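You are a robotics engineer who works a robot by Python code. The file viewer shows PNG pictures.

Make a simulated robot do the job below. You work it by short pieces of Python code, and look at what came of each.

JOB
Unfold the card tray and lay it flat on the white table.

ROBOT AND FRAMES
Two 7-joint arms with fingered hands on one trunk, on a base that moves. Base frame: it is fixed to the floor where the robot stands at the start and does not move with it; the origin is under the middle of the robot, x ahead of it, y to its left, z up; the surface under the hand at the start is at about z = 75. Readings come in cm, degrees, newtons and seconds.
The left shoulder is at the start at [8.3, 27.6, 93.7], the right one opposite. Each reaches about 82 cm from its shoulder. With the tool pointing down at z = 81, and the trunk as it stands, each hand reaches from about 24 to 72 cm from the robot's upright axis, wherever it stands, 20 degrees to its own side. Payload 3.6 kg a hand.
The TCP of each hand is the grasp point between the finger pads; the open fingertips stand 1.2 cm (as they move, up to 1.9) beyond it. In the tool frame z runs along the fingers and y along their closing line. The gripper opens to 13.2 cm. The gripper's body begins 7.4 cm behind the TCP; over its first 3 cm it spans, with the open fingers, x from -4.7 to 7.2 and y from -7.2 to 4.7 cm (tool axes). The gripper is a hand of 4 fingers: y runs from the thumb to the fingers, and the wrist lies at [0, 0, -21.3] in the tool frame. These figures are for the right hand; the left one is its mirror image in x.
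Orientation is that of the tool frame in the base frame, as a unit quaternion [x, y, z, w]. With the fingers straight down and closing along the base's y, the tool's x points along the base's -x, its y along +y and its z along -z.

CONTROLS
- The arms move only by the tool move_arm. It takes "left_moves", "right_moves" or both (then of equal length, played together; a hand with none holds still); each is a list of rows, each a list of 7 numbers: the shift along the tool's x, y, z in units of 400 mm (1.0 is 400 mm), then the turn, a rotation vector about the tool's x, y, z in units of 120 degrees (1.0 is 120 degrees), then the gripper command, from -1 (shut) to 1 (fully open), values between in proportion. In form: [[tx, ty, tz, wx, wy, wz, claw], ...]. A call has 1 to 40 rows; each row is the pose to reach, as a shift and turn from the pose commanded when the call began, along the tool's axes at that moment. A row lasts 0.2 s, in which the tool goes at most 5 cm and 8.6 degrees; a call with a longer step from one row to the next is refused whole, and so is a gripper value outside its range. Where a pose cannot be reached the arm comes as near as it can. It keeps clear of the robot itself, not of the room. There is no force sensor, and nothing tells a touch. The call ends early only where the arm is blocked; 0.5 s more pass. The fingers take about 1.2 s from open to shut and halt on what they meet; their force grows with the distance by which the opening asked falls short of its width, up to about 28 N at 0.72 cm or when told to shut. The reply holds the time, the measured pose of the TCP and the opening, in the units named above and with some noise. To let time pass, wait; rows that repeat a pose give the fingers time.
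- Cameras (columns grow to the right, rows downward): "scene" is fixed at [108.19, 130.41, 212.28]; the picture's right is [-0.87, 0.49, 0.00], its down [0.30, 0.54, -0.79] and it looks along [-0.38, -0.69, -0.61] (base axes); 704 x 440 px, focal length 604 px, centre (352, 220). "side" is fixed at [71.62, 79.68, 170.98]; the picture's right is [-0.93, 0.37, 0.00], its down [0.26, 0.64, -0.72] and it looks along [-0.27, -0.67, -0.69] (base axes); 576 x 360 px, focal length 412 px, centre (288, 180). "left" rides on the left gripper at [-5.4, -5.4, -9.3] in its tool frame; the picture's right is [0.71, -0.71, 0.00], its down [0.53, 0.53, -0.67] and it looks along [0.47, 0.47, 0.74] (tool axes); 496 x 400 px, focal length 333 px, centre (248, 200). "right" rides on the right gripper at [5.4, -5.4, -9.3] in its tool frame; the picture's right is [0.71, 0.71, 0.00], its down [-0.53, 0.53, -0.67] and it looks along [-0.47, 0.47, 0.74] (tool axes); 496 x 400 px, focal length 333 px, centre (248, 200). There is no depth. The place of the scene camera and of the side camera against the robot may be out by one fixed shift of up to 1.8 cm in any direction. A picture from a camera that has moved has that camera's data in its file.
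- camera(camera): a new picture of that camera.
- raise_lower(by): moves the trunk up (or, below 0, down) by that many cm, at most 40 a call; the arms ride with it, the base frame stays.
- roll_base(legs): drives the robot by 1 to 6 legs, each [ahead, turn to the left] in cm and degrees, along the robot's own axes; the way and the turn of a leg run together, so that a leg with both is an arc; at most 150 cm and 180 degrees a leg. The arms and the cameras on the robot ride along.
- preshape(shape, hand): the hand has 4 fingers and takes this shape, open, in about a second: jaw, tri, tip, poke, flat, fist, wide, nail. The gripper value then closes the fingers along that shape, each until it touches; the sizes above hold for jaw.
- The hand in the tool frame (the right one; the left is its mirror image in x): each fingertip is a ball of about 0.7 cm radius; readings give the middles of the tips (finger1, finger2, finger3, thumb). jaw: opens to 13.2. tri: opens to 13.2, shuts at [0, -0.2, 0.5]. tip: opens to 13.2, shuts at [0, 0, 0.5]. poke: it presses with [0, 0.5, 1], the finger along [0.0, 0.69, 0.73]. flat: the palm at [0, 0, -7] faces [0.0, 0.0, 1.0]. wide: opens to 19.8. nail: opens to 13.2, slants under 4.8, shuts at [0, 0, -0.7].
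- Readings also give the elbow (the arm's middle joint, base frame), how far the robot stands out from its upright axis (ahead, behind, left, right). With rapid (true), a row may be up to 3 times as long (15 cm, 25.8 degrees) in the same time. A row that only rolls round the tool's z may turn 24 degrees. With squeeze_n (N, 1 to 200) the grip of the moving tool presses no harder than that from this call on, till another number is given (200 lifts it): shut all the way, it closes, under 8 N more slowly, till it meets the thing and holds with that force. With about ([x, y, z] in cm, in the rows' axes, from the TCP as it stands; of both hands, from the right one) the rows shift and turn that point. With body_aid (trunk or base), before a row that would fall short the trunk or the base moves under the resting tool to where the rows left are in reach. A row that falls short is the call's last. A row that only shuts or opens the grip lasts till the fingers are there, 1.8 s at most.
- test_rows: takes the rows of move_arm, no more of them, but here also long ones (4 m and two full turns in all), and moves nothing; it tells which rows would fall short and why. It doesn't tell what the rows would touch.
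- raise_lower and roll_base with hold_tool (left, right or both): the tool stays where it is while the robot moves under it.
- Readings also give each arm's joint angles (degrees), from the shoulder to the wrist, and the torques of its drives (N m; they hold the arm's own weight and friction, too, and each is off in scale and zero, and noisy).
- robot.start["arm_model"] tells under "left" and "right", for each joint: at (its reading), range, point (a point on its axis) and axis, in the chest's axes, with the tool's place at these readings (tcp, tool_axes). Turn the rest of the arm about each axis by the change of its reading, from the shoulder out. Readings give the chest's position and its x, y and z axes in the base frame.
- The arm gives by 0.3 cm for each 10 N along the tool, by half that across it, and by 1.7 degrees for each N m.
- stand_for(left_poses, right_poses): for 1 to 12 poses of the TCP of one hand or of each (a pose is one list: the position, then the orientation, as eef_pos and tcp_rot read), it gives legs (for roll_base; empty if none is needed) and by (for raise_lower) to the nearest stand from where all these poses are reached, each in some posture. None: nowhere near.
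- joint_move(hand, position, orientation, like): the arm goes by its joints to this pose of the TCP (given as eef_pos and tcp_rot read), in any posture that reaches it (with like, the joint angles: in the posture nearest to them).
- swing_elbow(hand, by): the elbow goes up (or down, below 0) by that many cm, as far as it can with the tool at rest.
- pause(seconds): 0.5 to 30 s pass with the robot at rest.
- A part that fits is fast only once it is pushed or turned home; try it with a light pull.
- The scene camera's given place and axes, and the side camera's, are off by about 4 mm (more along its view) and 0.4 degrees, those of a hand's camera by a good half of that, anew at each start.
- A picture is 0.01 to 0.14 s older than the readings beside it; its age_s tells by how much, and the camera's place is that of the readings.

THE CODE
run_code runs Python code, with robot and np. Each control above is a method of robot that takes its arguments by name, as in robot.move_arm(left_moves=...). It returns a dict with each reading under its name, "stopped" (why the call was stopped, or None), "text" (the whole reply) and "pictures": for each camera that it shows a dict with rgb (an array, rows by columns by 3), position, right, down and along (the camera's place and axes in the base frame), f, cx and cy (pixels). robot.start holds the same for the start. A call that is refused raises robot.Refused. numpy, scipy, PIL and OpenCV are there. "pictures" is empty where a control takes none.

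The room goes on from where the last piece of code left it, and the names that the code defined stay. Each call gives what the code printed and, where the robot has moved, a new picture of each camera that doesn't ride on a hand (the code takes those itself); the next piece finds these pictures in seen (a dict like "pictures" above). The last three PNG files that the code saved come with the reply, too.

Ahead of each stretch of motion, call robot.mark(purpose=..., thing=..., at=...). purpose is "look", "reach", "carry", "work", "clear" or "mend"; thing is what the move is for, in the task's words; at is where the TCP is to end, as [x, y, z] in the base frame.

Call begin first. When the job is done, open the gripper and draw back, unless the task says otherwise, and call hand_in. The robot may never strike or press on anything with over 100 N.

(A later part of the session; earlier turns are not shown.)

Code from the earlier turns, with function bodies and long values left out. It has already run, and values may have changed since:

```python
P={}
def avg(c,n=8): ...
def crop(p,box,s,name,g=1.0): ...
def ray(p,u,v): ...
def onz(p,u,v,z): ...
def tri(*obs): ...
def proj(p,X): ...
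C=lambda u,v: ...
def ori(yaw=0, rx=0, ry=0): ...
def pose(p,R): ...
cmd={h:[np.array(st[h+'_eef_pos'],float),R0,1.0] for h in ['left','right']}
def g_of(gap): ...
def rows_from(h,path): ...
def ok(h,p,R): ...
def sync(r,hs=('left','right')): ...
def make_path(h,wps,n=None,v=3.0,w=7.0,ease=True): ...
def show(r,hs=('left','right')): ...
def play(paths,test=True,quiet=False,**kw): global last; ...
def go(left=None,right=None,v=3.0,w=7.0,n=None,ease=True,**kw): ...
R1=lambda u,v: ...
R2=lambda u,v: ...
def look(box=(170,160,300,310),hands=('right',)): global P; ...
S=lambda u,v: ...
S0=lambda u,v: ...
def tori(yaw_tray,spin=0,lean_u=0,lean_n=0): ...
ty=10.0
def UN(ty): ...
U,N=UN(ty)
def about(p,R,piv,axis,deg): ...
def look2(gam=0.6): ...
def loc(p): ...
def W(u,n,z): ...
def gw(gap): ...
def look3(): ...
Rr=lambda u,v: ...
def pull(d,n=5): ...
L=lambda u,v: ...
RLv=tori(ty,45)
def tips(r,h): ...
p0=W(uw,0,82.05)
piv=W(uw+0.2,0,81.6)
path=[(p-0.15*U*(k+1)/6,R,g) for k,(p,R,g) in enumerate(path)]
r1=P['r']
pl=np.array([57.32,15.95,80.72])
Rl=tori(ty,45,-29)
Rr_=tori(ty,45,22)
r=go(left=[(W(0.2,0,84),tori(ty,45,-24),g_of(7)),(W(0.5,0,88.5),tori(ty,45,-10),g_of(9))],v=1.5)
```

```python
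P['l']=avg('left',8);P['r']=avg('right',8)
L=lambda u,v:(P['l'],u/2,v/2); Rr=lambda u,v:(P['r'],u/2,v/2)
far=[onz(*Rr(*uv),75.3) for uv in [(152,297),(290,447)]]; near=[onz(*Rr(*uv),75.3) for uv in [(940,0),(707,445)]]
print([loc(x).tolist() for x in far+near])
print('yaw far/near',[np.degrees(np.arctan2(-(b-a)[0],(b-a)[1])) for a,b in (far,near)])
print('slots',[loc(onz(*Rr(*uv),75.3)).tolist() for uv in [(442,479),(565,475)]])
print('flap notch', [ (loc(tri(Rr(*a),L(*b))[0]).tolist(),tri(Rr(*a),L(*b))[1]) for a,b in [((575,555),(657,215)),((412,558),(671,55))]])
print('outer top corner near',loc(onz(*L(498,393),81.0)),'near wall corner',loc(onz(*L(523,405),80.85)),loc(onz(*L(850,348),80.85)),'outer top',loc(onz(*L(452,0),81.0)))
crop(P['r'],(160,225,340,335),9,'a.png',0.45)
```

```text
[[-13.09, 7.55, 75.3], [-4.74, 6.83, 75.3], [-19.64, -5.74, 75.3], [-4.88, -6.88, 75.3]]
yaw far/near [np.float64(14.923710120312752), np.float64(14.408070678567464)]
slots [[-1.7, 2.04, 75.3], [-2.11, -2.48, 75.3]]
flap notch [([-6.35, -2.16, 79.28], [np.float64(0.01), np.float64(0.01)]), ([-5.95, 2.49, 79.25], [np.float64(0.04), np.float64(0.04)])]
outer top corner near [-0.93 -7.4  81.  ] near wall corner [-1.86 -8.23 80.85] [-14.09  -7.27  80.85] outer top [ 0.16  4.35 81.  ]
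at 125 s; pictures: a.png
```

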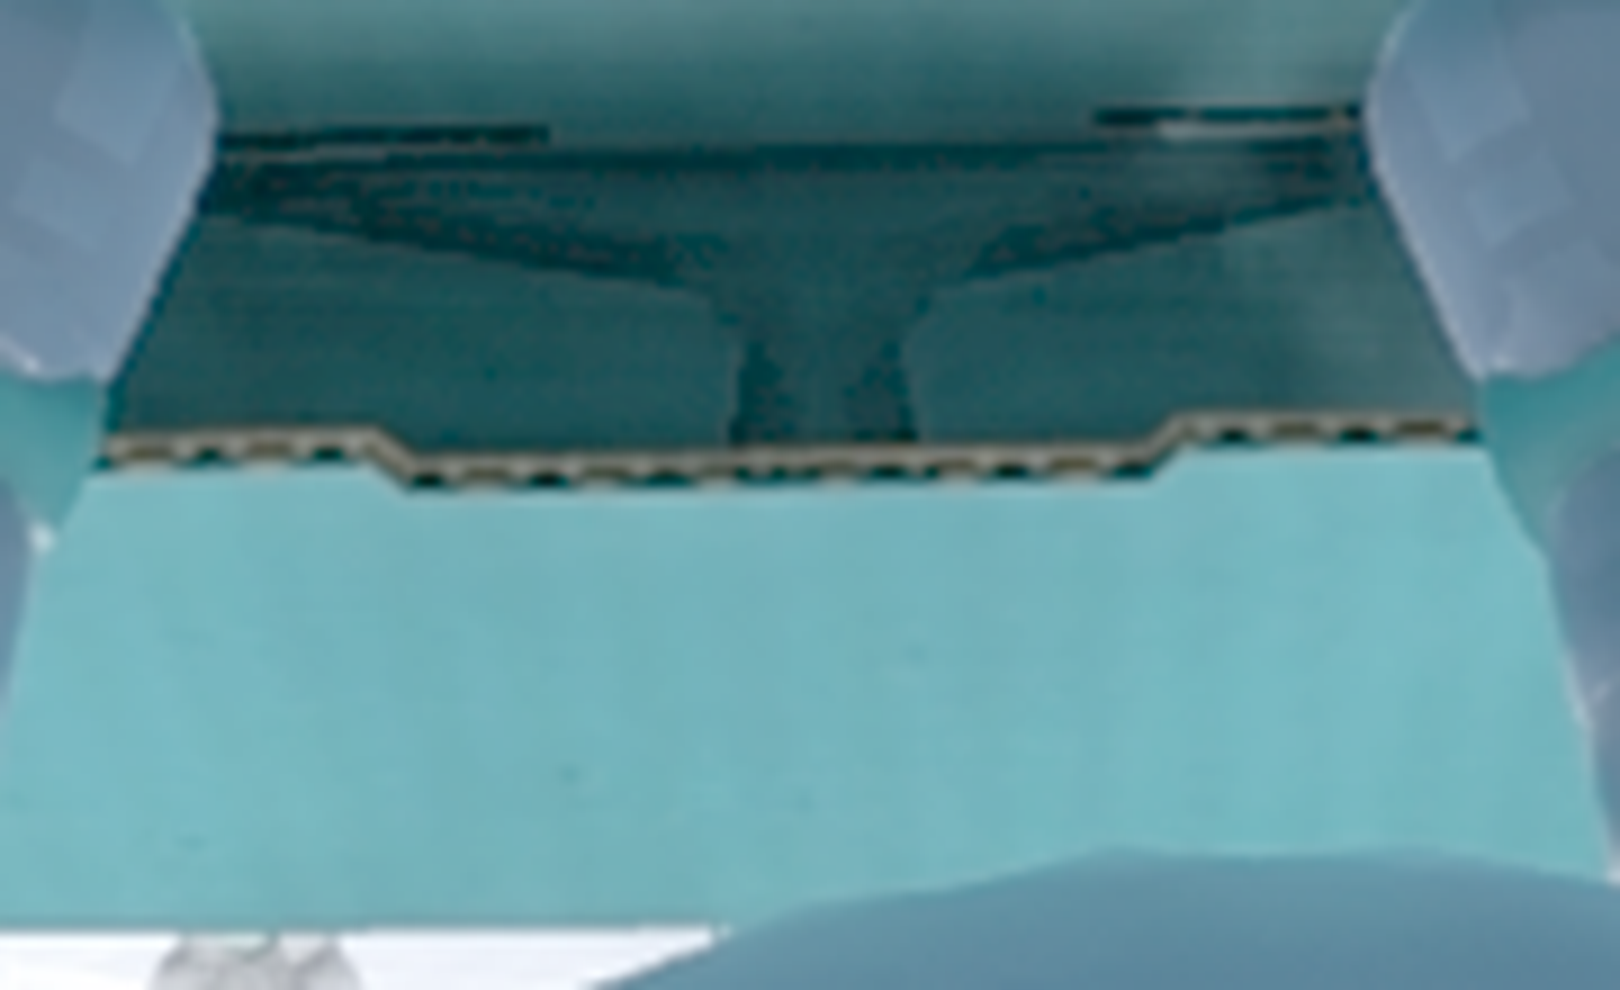

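```python
O=W(-0.4,-0.25,0); ty=14.6; U,N=UN(ty)
def tcp_for_inner(u,z,lean,f=4.03,n=0):
    a=np.radians(lean)
    return W(u+f*np.cos(a)-0.5*np.sin(a),n,z+f*np.sin(a)+0.5*np.cos(a)-0.15)
def hook(pts,gap=10,n=0):
    f=(gap/2+0.7)*0.7071
    return [(tcp_for_inner(u,z,l,f,n),tori(ty,45,l),g_of(gap)) for u,z,l in pts]
robot.mark(purpose='reach',thing='card tray inner flap',at=tcp_for_inner(-7.0,78.4,20).round(1).tolist())
r=go(left=hook([(-7.0,84,10),(-7.4,81,15),(-7.1,78.4,20)]),v=1.8,w=6); print(tips(r,'left'))
robot.mark(purpose='work',thing='card tray end wall',at=tcp_for_inner(4.8,80.8,15).round(1).tolist())
r=go(left=hook([(-6.0,78.3,23),(-5.5,79.5,25),(-4.8,80.8,26),(-3.2,82.1,26),(-0.6,82.8,24),(2.4,82.2,20),(4.8,80.8,15)]),v=1.1,w=5); print(tips(r,'left'))
look3()
```

```text
left pos [58.04 12.37 80.17] err [-0.04  0.16  0.07] rot err [0.1 0.1 0.1] gap 10.15
   tips [[60.88, 17.39, 81.12], [53.03, 15.2, 81.06], [55.04, 8.01, 78.27], [62.9, 9.85, 78.29]]
   q [129.3, 32.6, -112.5, 80.2, -56.7, 87.2, 29.0] tau [14.22, 4.68, 4.77, -2.43, 0.08, -0.38, 0.05] elbow [43.52, 27.01, 109.69]
t 127.5 stopped: None
[[0.82, 4.02, 81.12], [0.68, -4.14, 81.06], [-6.79, -4.0, 78.27], [-6.99, 4.07, 78.29]]
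left pos [54.91 23.92 82.27] err [-0.14  0.05  0.09] rot err [ 0.1  0.1 -0.2] gap 9.97
   tips [[57.87, 28.84, 82.79], [50.13, 26.72, 82.79], [51.86, 19.33, 80.72], [59.69, 21.32, 80.62]]
   q [134.0, 57.0, -116.3, 101.7, -61.4, 82.3, 25.7] tau [13.39, 1.93, 4.7, -2.48, 0.02, 0.38, 0.04] elbow [38.8, 39.45, 112.21]
t 131.6 stopped: None
[[12.66, 3.98, 82.79], [12.56, -4.04, 82.79], [4.97, -4.23, 80.72], [4.92, 3.85, 80.62]]
at 132 s; pictures: scene, side, a.png, b.png, c.png
```

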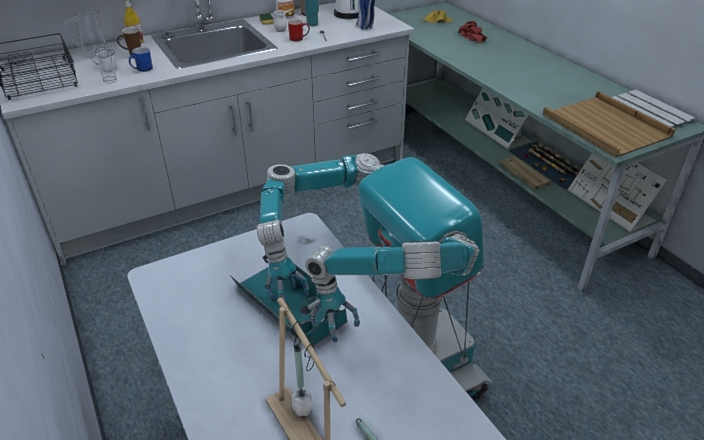

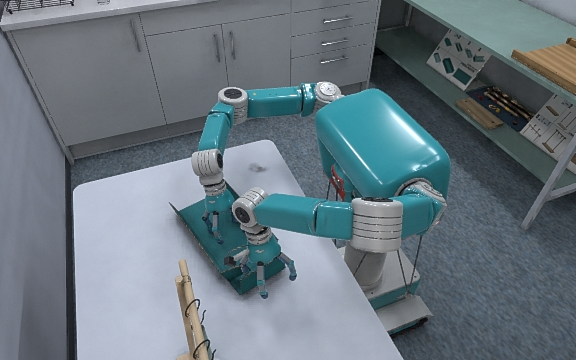

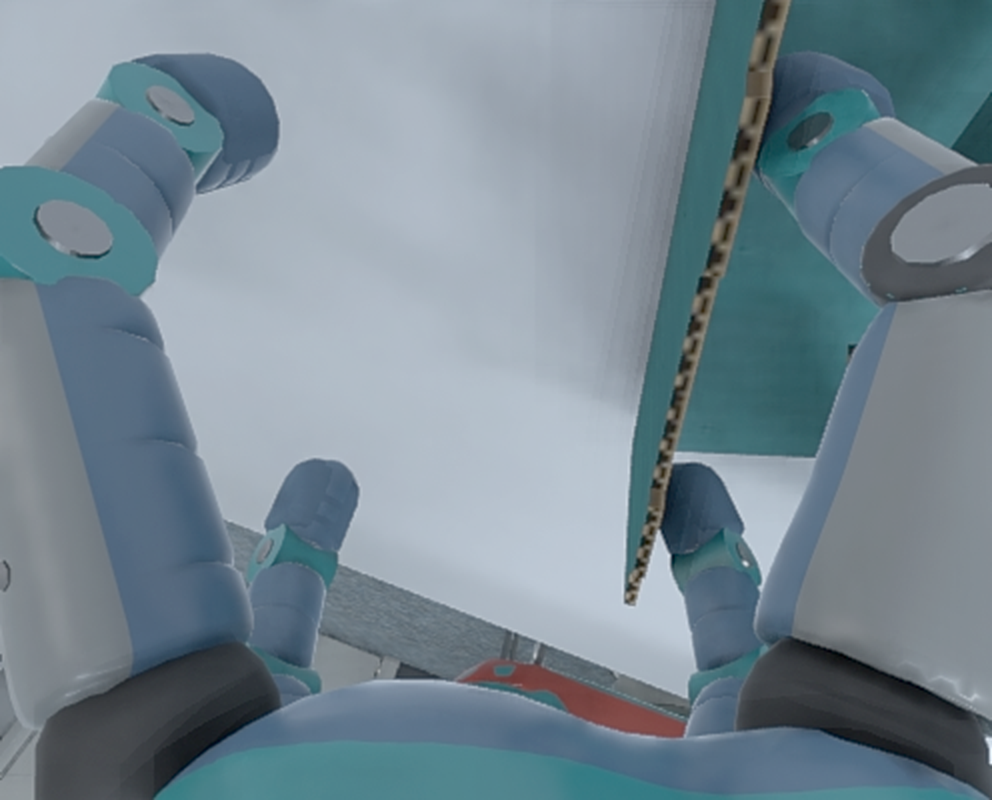

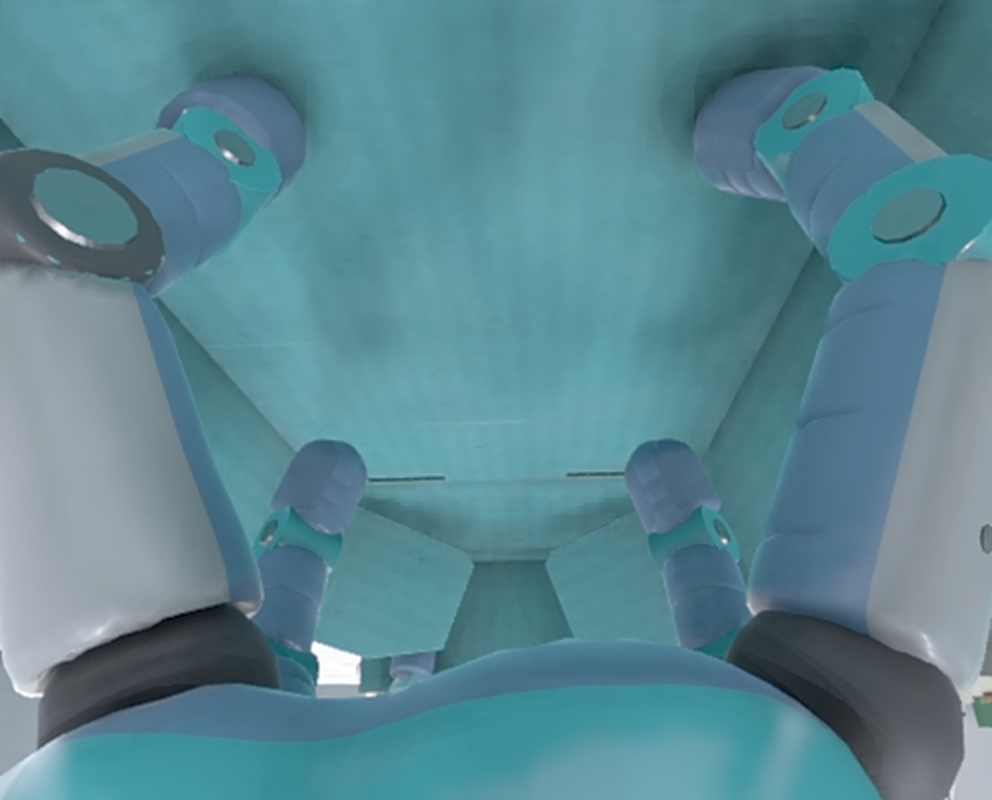

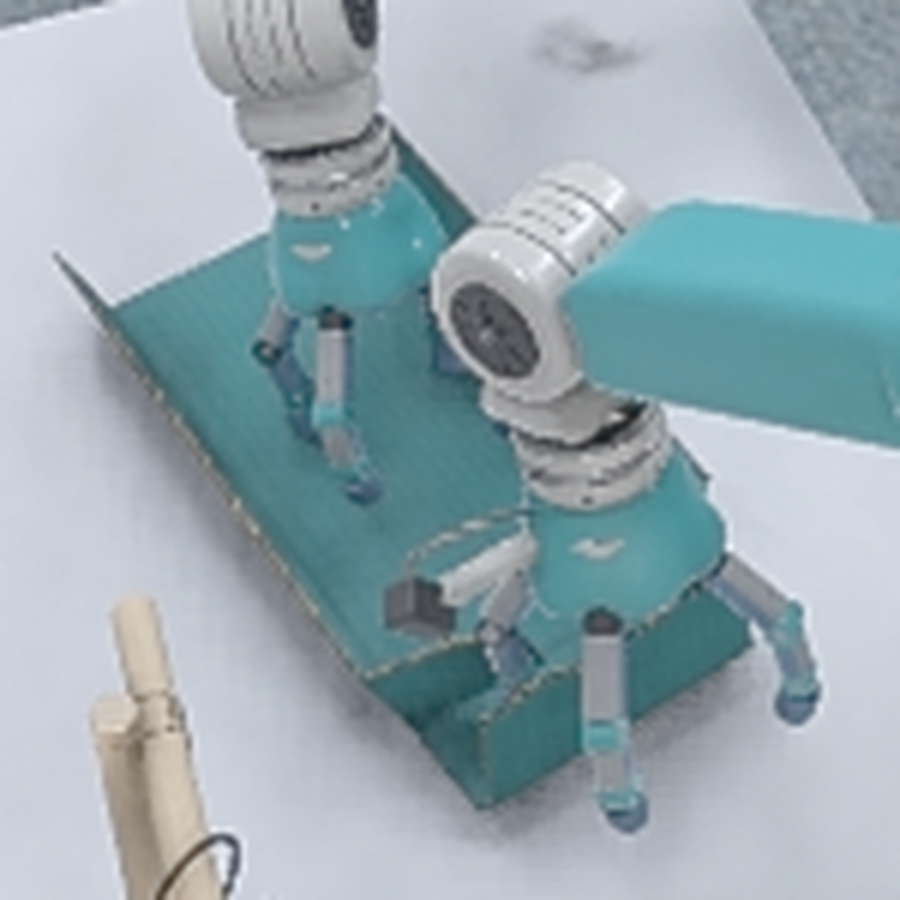

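```python
robot.mark(purpose='work',thing='card tray inner flap',at=tcp_for_inner(10.2,76.0,8).round(1).tolist())
r=go(left=hook([(6.0,80.1,14),(7.7,79.6,12),(9.3,78.4,10),(10.1,77,9),(10.2,75.95,8)]),v=1.0,w=5); print(tips(r,'left'))
look3()
```

```text
left pos [53.48 29.12 77.09] err [-0.16 -0.13  0.23] rot err [-0.3  0.3 -0.2] gap 9.86
   tips [[56.43, 34.07, 77.07], [48.69, 31.95, 77.12], [50.58, 24.42, 76.09], [58.3, 26.32, 75.99]]
   q [129.0, 69.4, -120.1, 111.1, -68.6, 71.5, 23.1] tau [10.76, 0.05, 5.04, -2.34, -0.19, -0.17, 0.09] elbow [36.09, 45.66, 109.88]
t 134.4 stopped: None
[[18.09, 3.91, 77.07], [17.98, -4.11, 77.12], [10.22, -4.18, 76.09], [10.11, 3.77, 75.99]]
at 134 s; pictures: scene, side, a.png, b.png, c.png
```

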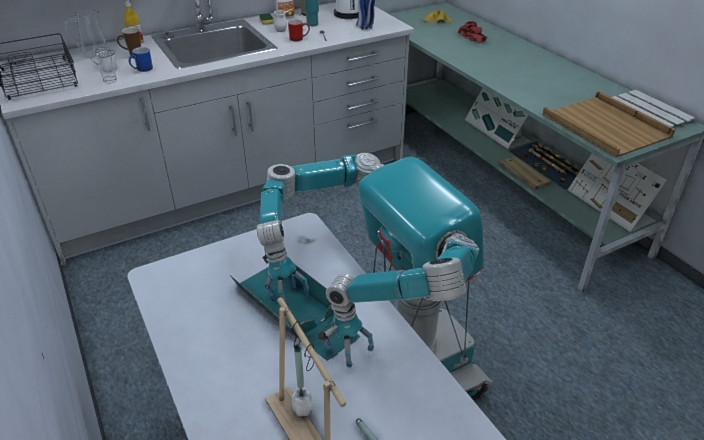

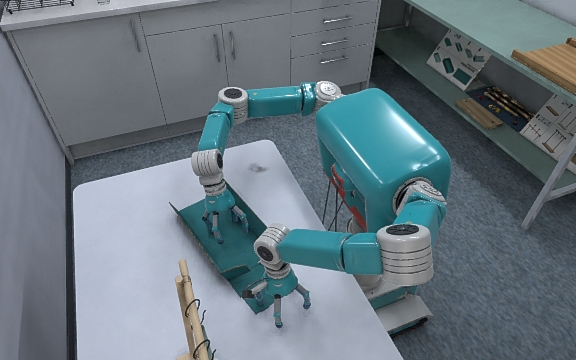

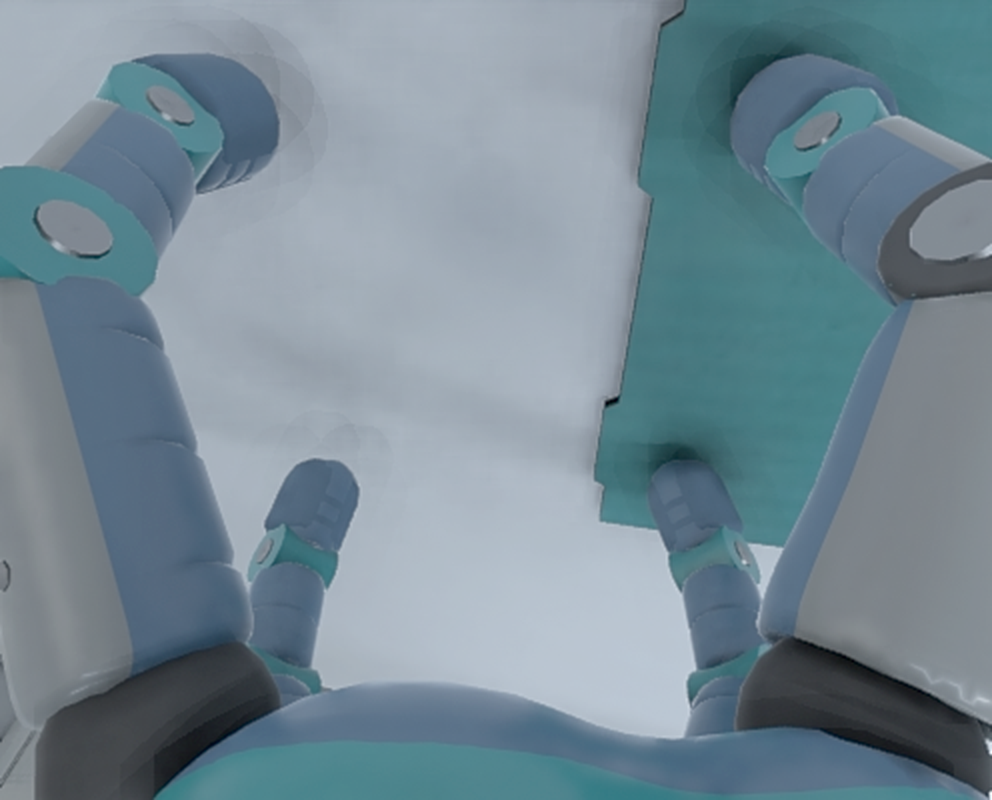

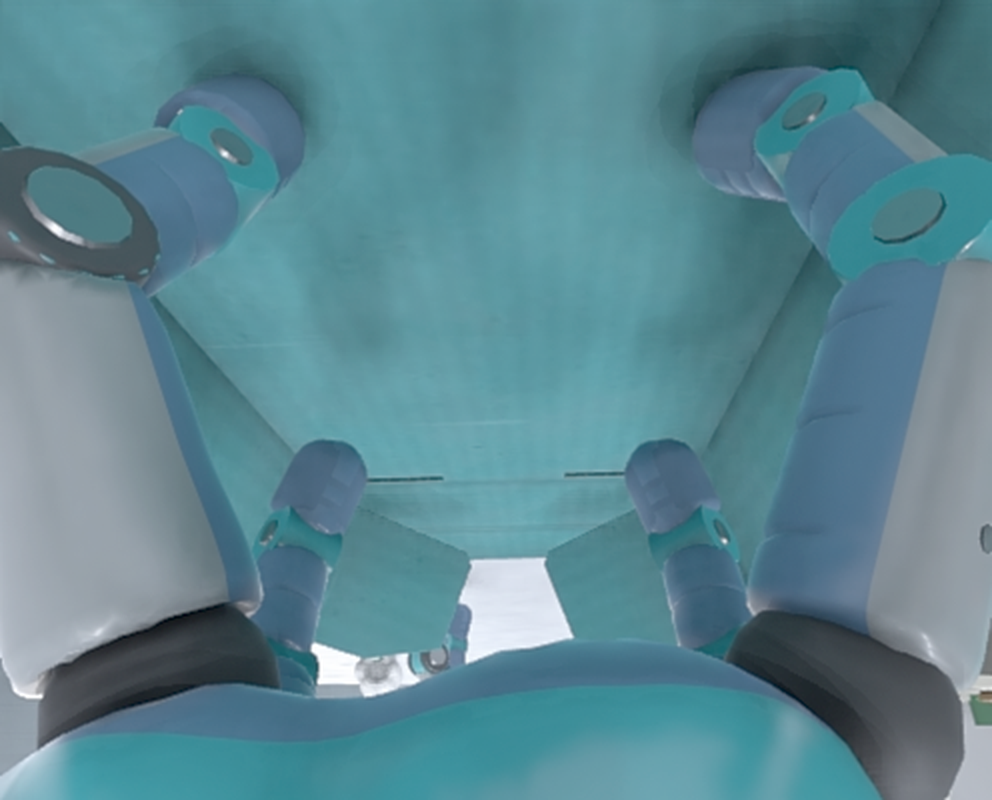

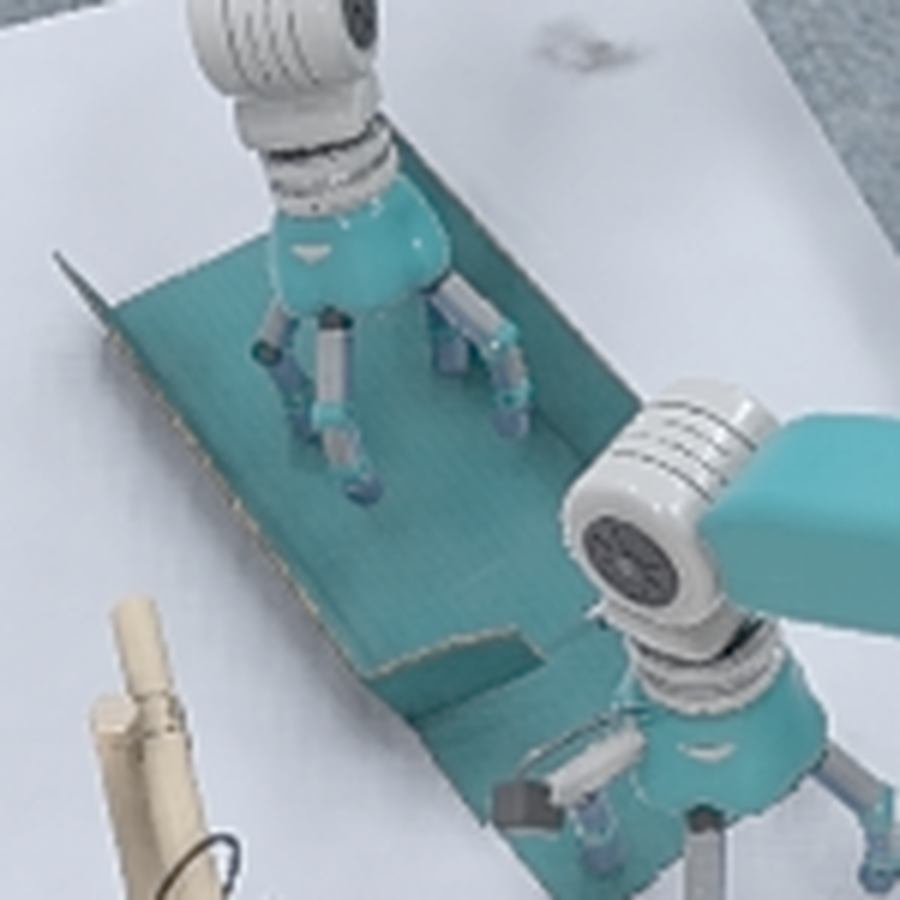

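```python
robot.mark(purpose='reach',thing='card tray ears',at=W(6,2,86).round(1).tolist())
r=go(left=hook([(9.8,78.2,8),(7.5,81.5,5)])+[(W(6,2,86),tori(ty,45,0),g_of(10))],v=1.6,w=5)
def look4(box=(150,170,330,350),s=5):
    P['l']=avg('left',6); P['r']=avg('right',6); P['s']=avg('side',6); P['c']=avg('scene',6)
    crop(P['l'],(0,0,496,400),2,'a.png',0.6);crop(P['r'],(0,0,496,400),2,'b.png',0.6);crop(P['s'],box,s,'c.png',0.6)
look4()
```

```text
left pos [57.64 21.97 86.2 ] err [0.01 0.08 0.2 ] rot err [-0.  -0.  -0.1] gap 9.86
   tips [[60.59, 26.89, 85.66], [52.85, 24.76, 85.68], [54.78, 17.16, 85.7], [62.49, 19.1, 85.67]]
   q [133.8, 62.6, -111.5, 97.2, -56.2, 77.6, 19.1] tau [12.56, 1.2, 5.41, -2.51, 0.0, -0.12, 0.05] elbow [37.42, 42.0, 112.29]
t 137.2 stopped: None
at 137 s; pictures: scene, side, a.png, b.png, c.png
```

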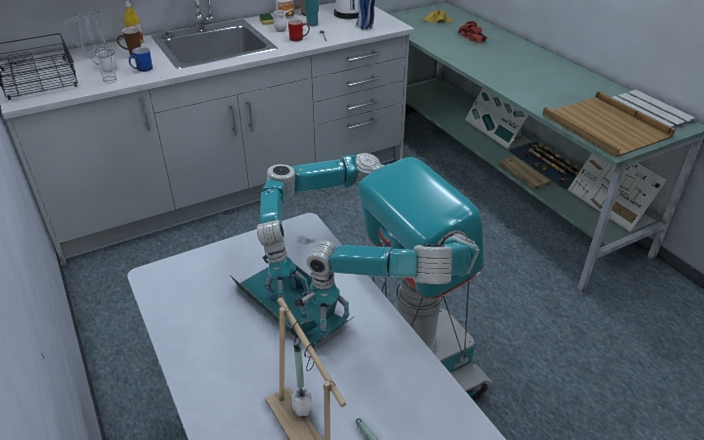

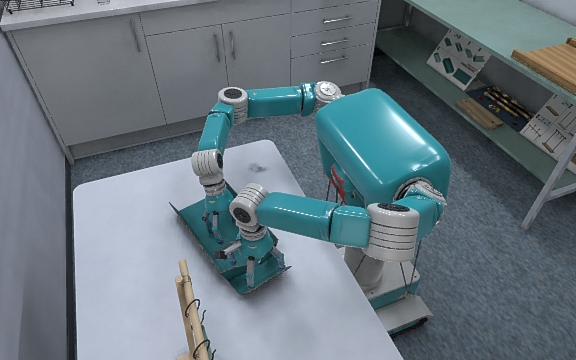

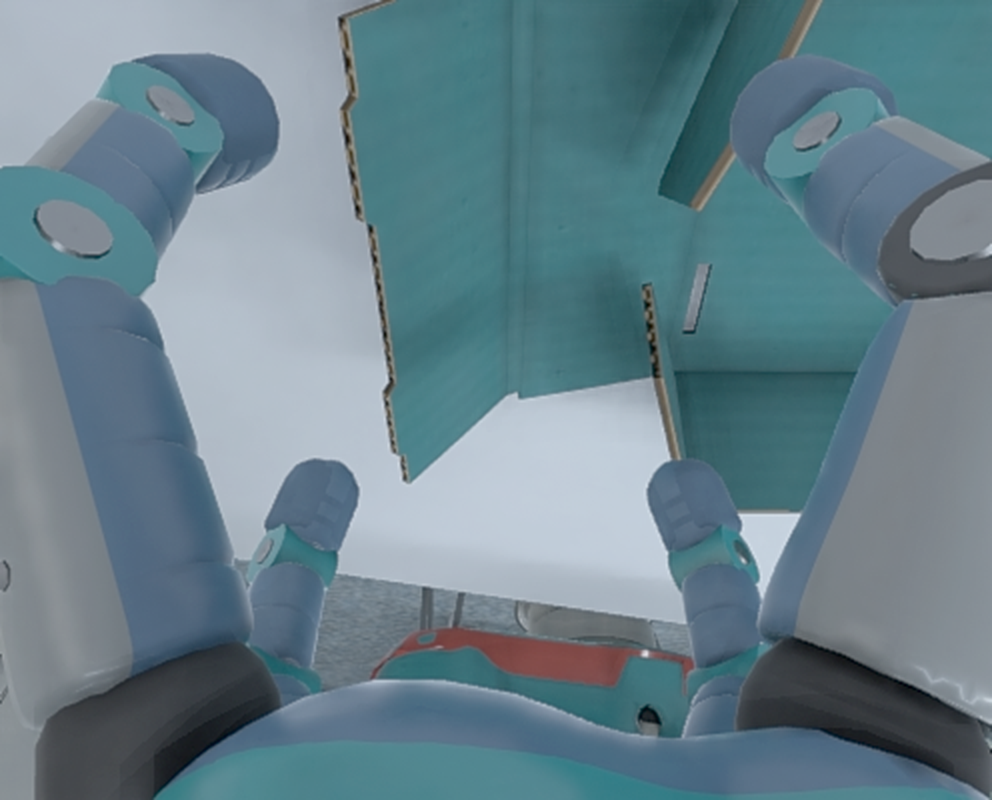

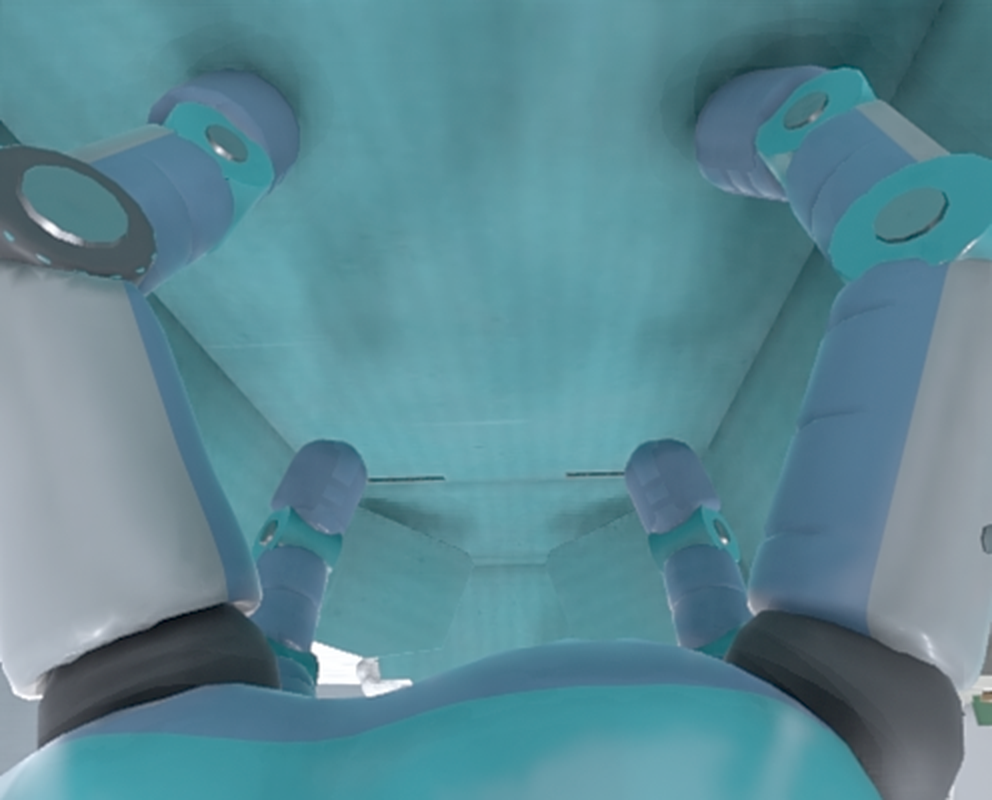

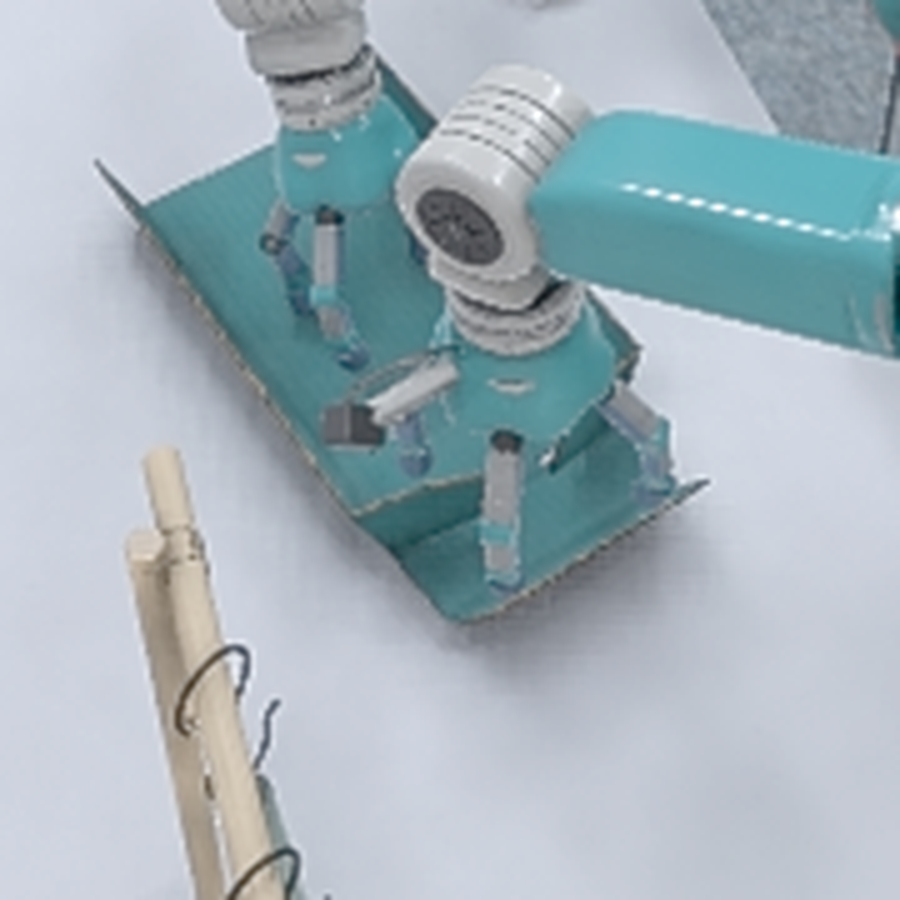

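```python
def onn(p,u,v,n):
    o,d=ray(p,u,v); t=(n-(o-O)@N)/(d@N); return loc(o+t*d)
def onu(p,u,v,uu):
    o,d=ray(p,u,v); t=(uu-(o-O)@U)/(d@U); return loc(o+t*d)
l=P['l']
print('flap tip',onn(l,408/2,480/2,-6.65),'B',onn(l,505/2,395/2,-6.65),'A',onn(l,519/2,398/2,-7.2),'wall edge',onn(l,650/2,378/2,-7.2))
print('floor/near wall seam',loc(onz(l,680/2,372/2,75.3)),loc(onz(l,850/2,373/2,75.3)),'slot',loc(onz(l,704/2,265/2,75.3)),loc(onz(l,690/2,333/2,75.3)))
Rr=lambda u,v:(P['r'],u/2,v/2);L=lambda u,v:(P['l'],u/2,v/2); S=lambda u,v:(P['s'],150+u/5,170+v/5)
for nm,obs in [('far ear bottom tip',[L(661,192),Rr(472,565)]),('far ear top tip',[L(697,207),Rr(443,648)]),('near ear bottom tip',[L(648,287),Rr(547,562)])]:
    x,e=tri(*obs); print(nm,loc(x),e)
for z in [80.2,80.4,80.6]: print(z,loc(onz(l,745/2,512/2,z)))
crop(P['r'],(150,230,350,350),8,'a.png',0.7)
crop(P['l'],(180,120,380,260),7,'b.png',0.6)
```

```text
flap tip [ 8.82 -6.65 81.26] B [ 5.69 -6.65 77.16] A [ 5.16 -7.2  76.71] wall edge [ 4.000e-02 -7.200e+00  7.554e+01]
floor/near wall seam [-1.16 -7.09 75.3 ] [-7.8  -7.14 75.3 ] slot [-1.1  -2.35 75.3 ] [-1.18 -5.22 75.3 ]
far ear bottom tip [ 1.47  1.53 77.89] [np.float64(0.07), np.float64(0.07)]
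far ear top tip [ 1.37  2.55 80.94] [np.float64(0.06), np.float64(0.06)]
near ear bottom tip [ 1.36 -1.45 77.89] [np.float64(0.13), np.float64(0.13)]
80.2 [-2.95 -9.58 80.2 ]
80.4 [-2.83 -9.33 80.4 ]
80.6 [-2.72 -9.08 80.6 ]
at 137 s; pictures: a.png, b.png
```

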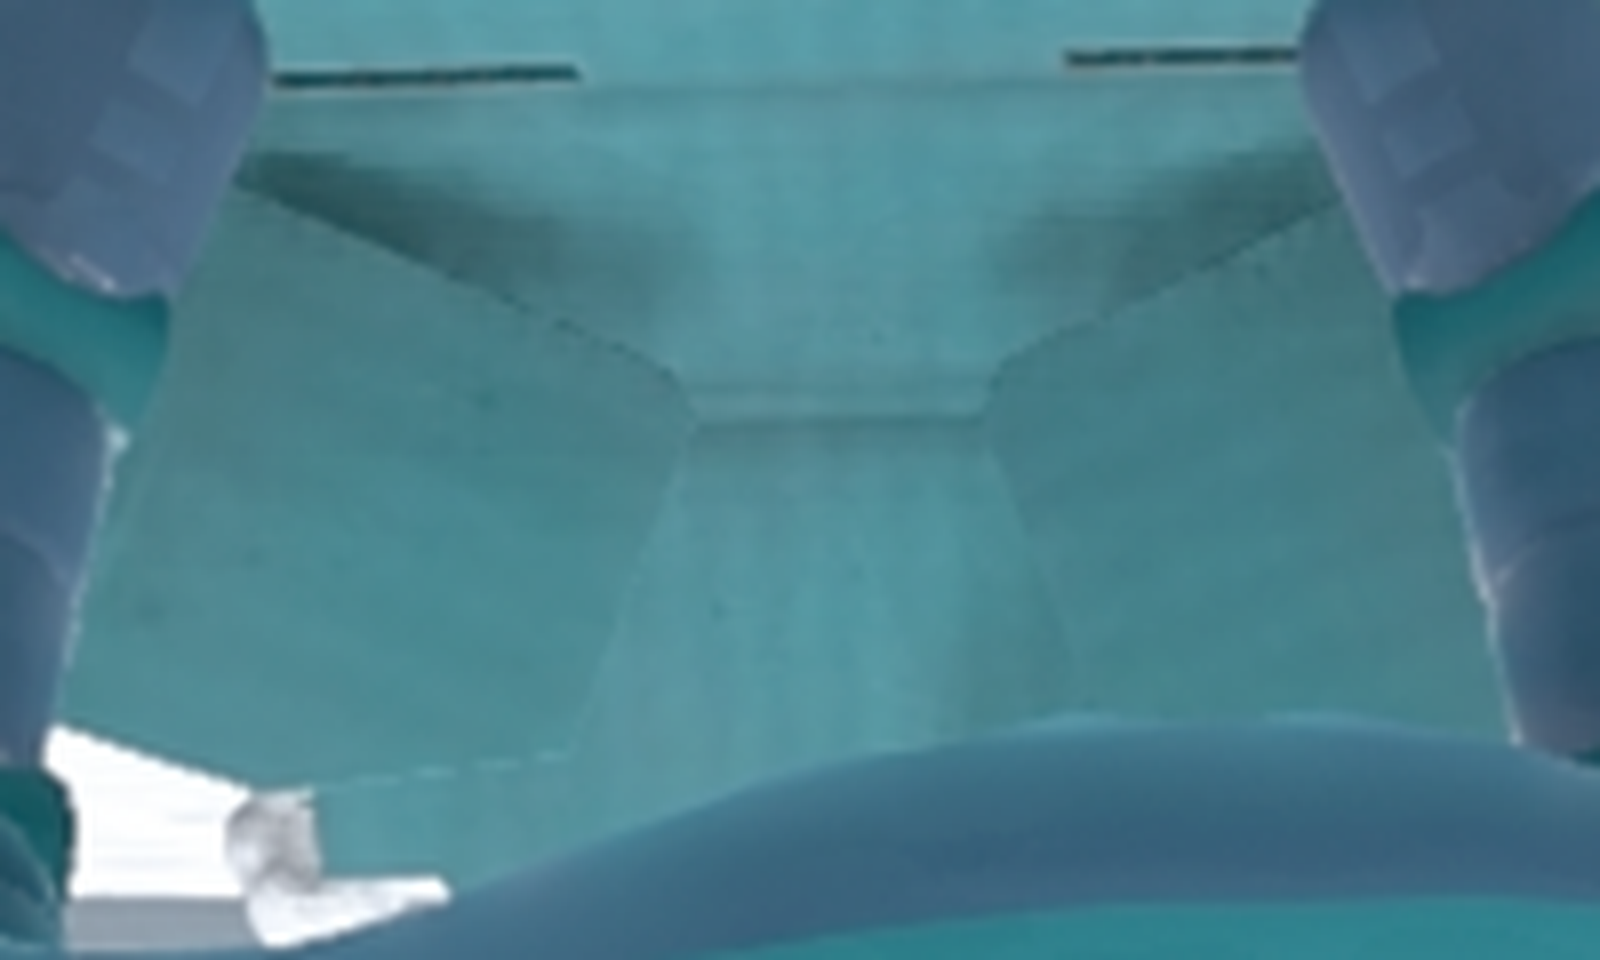

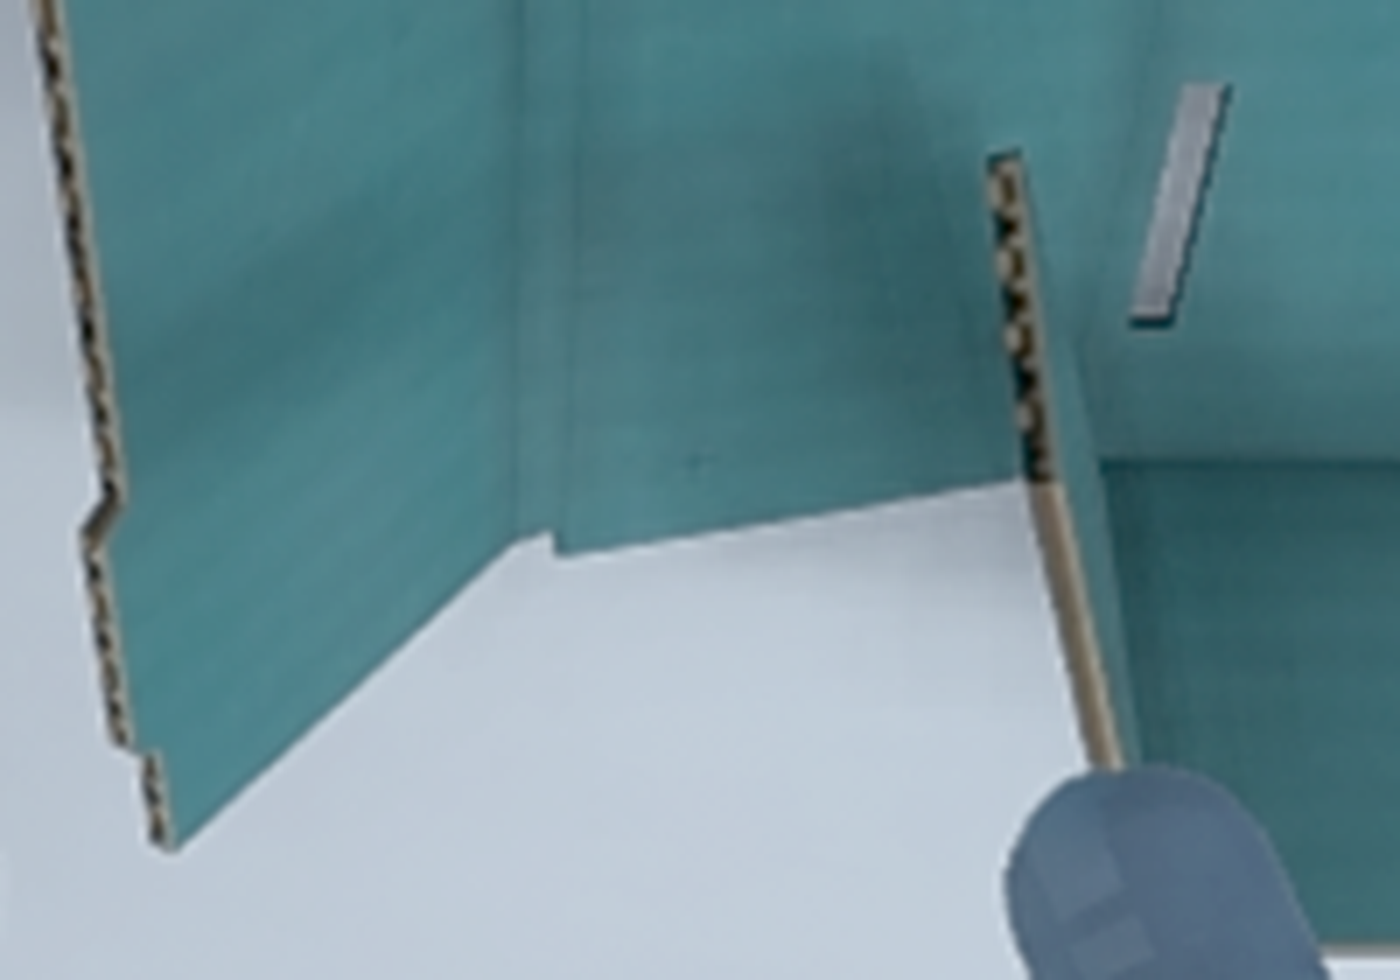

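```python
import inspect
print(cmd)
look4((100,100,400,300),3)
```

```text
{'left': [array([57.62678583, 21.89484081, 86.        ]), Rotation.from_matrix(array([[-5.06033764e-01, -8.62513669e-01, -6.89689918e-18],
                            [-8.62513669e-01,  5.06033764e-01,  1.20426648e-17],
                            [-6.89689918e-18,  1.20426648e-17, -1.00000000e+00]])), 0.5151515151515151], 'right': [array([59.89842488,  1.7420698 , 76.8       ]), Rotation.from_matrix(array([[-0.58251737, -0.81021111, -0.06504975],
                            [-0.76844548,  0.52286988,  0.36891548],
                            [-0.26488686,  0.26488686, -0.92718385]])), -0.09090909090909094]}
at 137 s; pictures: a.png, b.png, c.png
```

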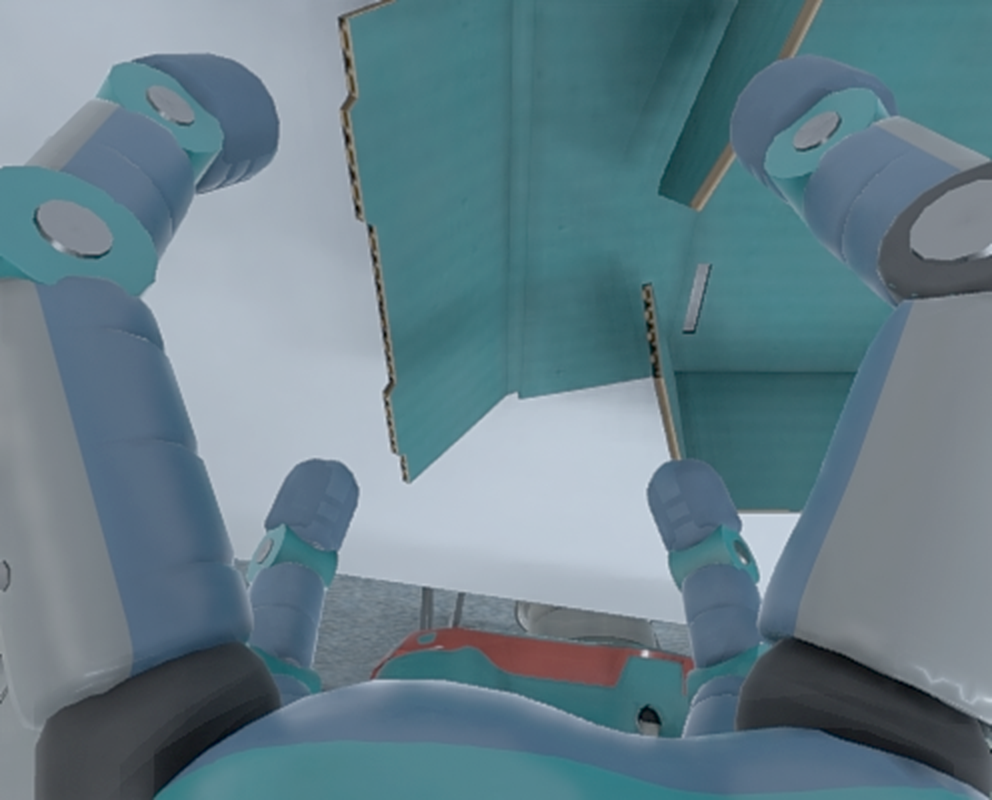

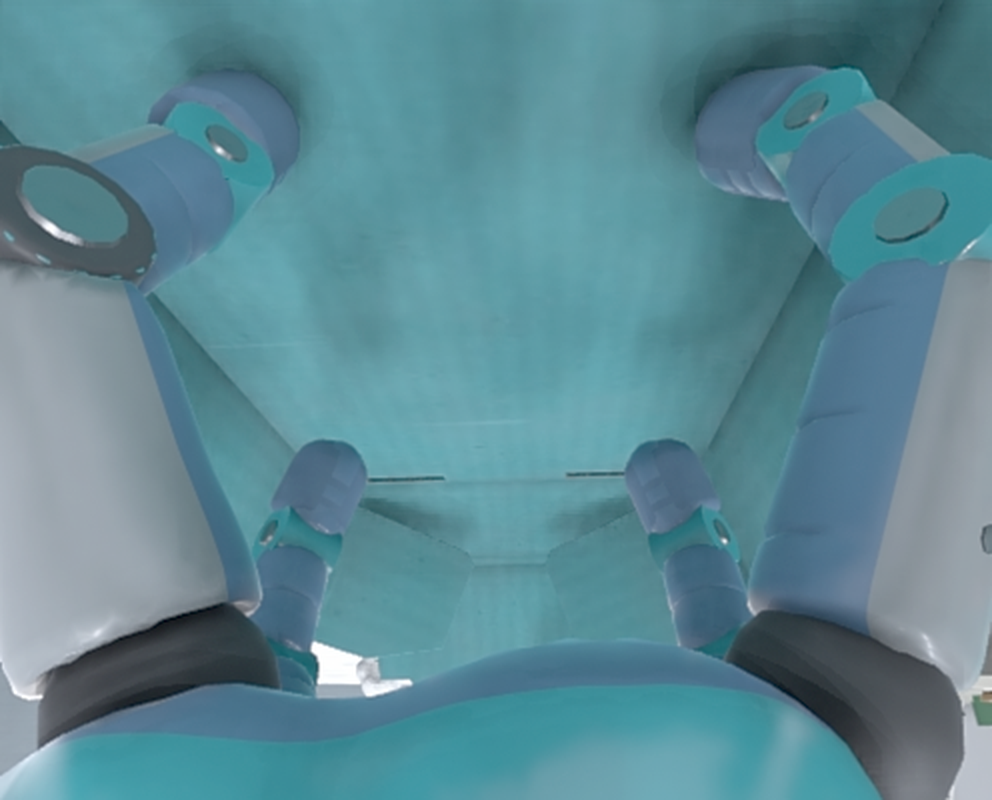

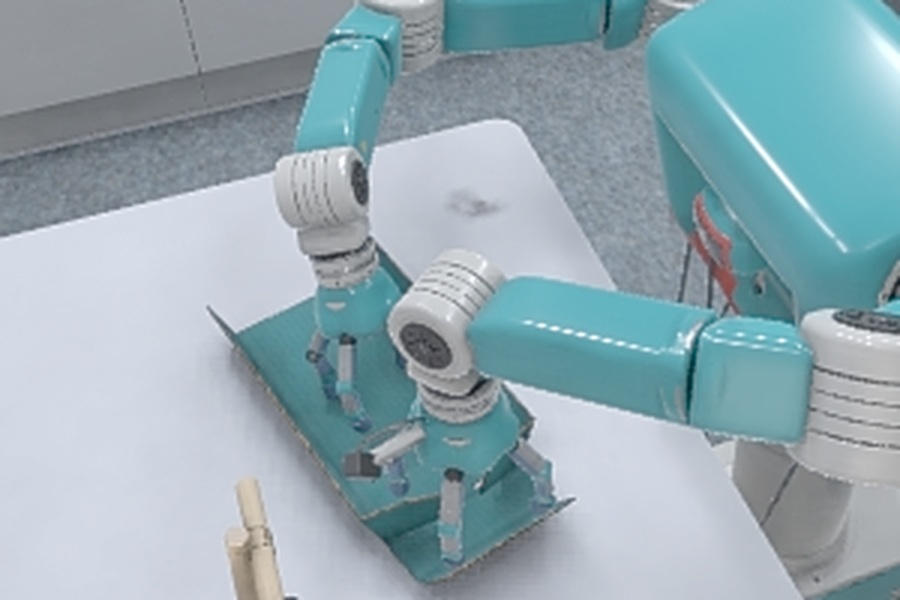

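```python
crop(P['c'],(0,0,704,440),2,'a.png',0.8)
crop(P['s'],(0,0,576,360),2,'b.png',0.8)
print(proj(P['c'],W(-15,0,76)))
u,v=proj(P['c'],W(-12,0,78))[:2]
crop(P['c'],(int(u-90),int(v-70),int(u+90),int(v+70)),6,'c.png',0.7)
print(robot.start['text'])
```

```text
[283.63838694 296.46889981]
t: 0.0
left_eef_pos: [38.55, 33.98, 94.97]
left_tcp_rot: [0.0, 1.0, 0.0, 0.001]
left_finger_gap: 13.21
left_shape: jaw
left_fingertips: [[-7.27, 0.02, 0.53], [-0.02, 7.23, 0.46], [7.29, 0.05, 0.53], [-0.01, -7.33, 0.48]]
left_joint angles: [95.3, 87.2, -43.3, 112.5, -61.3, 115.2, -32.8]
left_joint torques: [9.26, 3.31, 5.22, -1.8, 0.08, -0.05, 0.0]
left_elbow: [22.31, 53.73, 102.68]
right_eef_pos: [48.75, -4.01, 101.74]
right_tcp_rot: [0.0, 1.0, 0.001, -0.001]
right_finger_gap: 13.22
right_shape: jaw
right_fingertips: [[7.18, 0.0, 0.52], [-0.02, 7.22, 0.54], [-7.24, 0.0, 0.52], [-0.03, -7.34, 0.42]]
right_joint angles: [128.7, 31.7, -67.2, 60.6, -67.6, 113.2, 154.3]
right_joint torques: [14.03, 6.22, 4.32, -1.73, 0.0, -0.03, 0.04]
right_elbow: [34.9, -26.47, 110.98]
trunk travel left (down, up): [-20.0, 47.6]
robot x, y, heading: [0.08, 0.3, -0.1]
stands out: [56.8, 25.0, 60.8, 34.5]
chest position: [4.04, 0.01, 92.26]
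chest axes: [[0.982, 0.0, -0.189], [0.0, 1.0, -0.0001], [0.189, 0.0, 0.982]]
at 137 s; pictures: a.png, b.png, c.png
```

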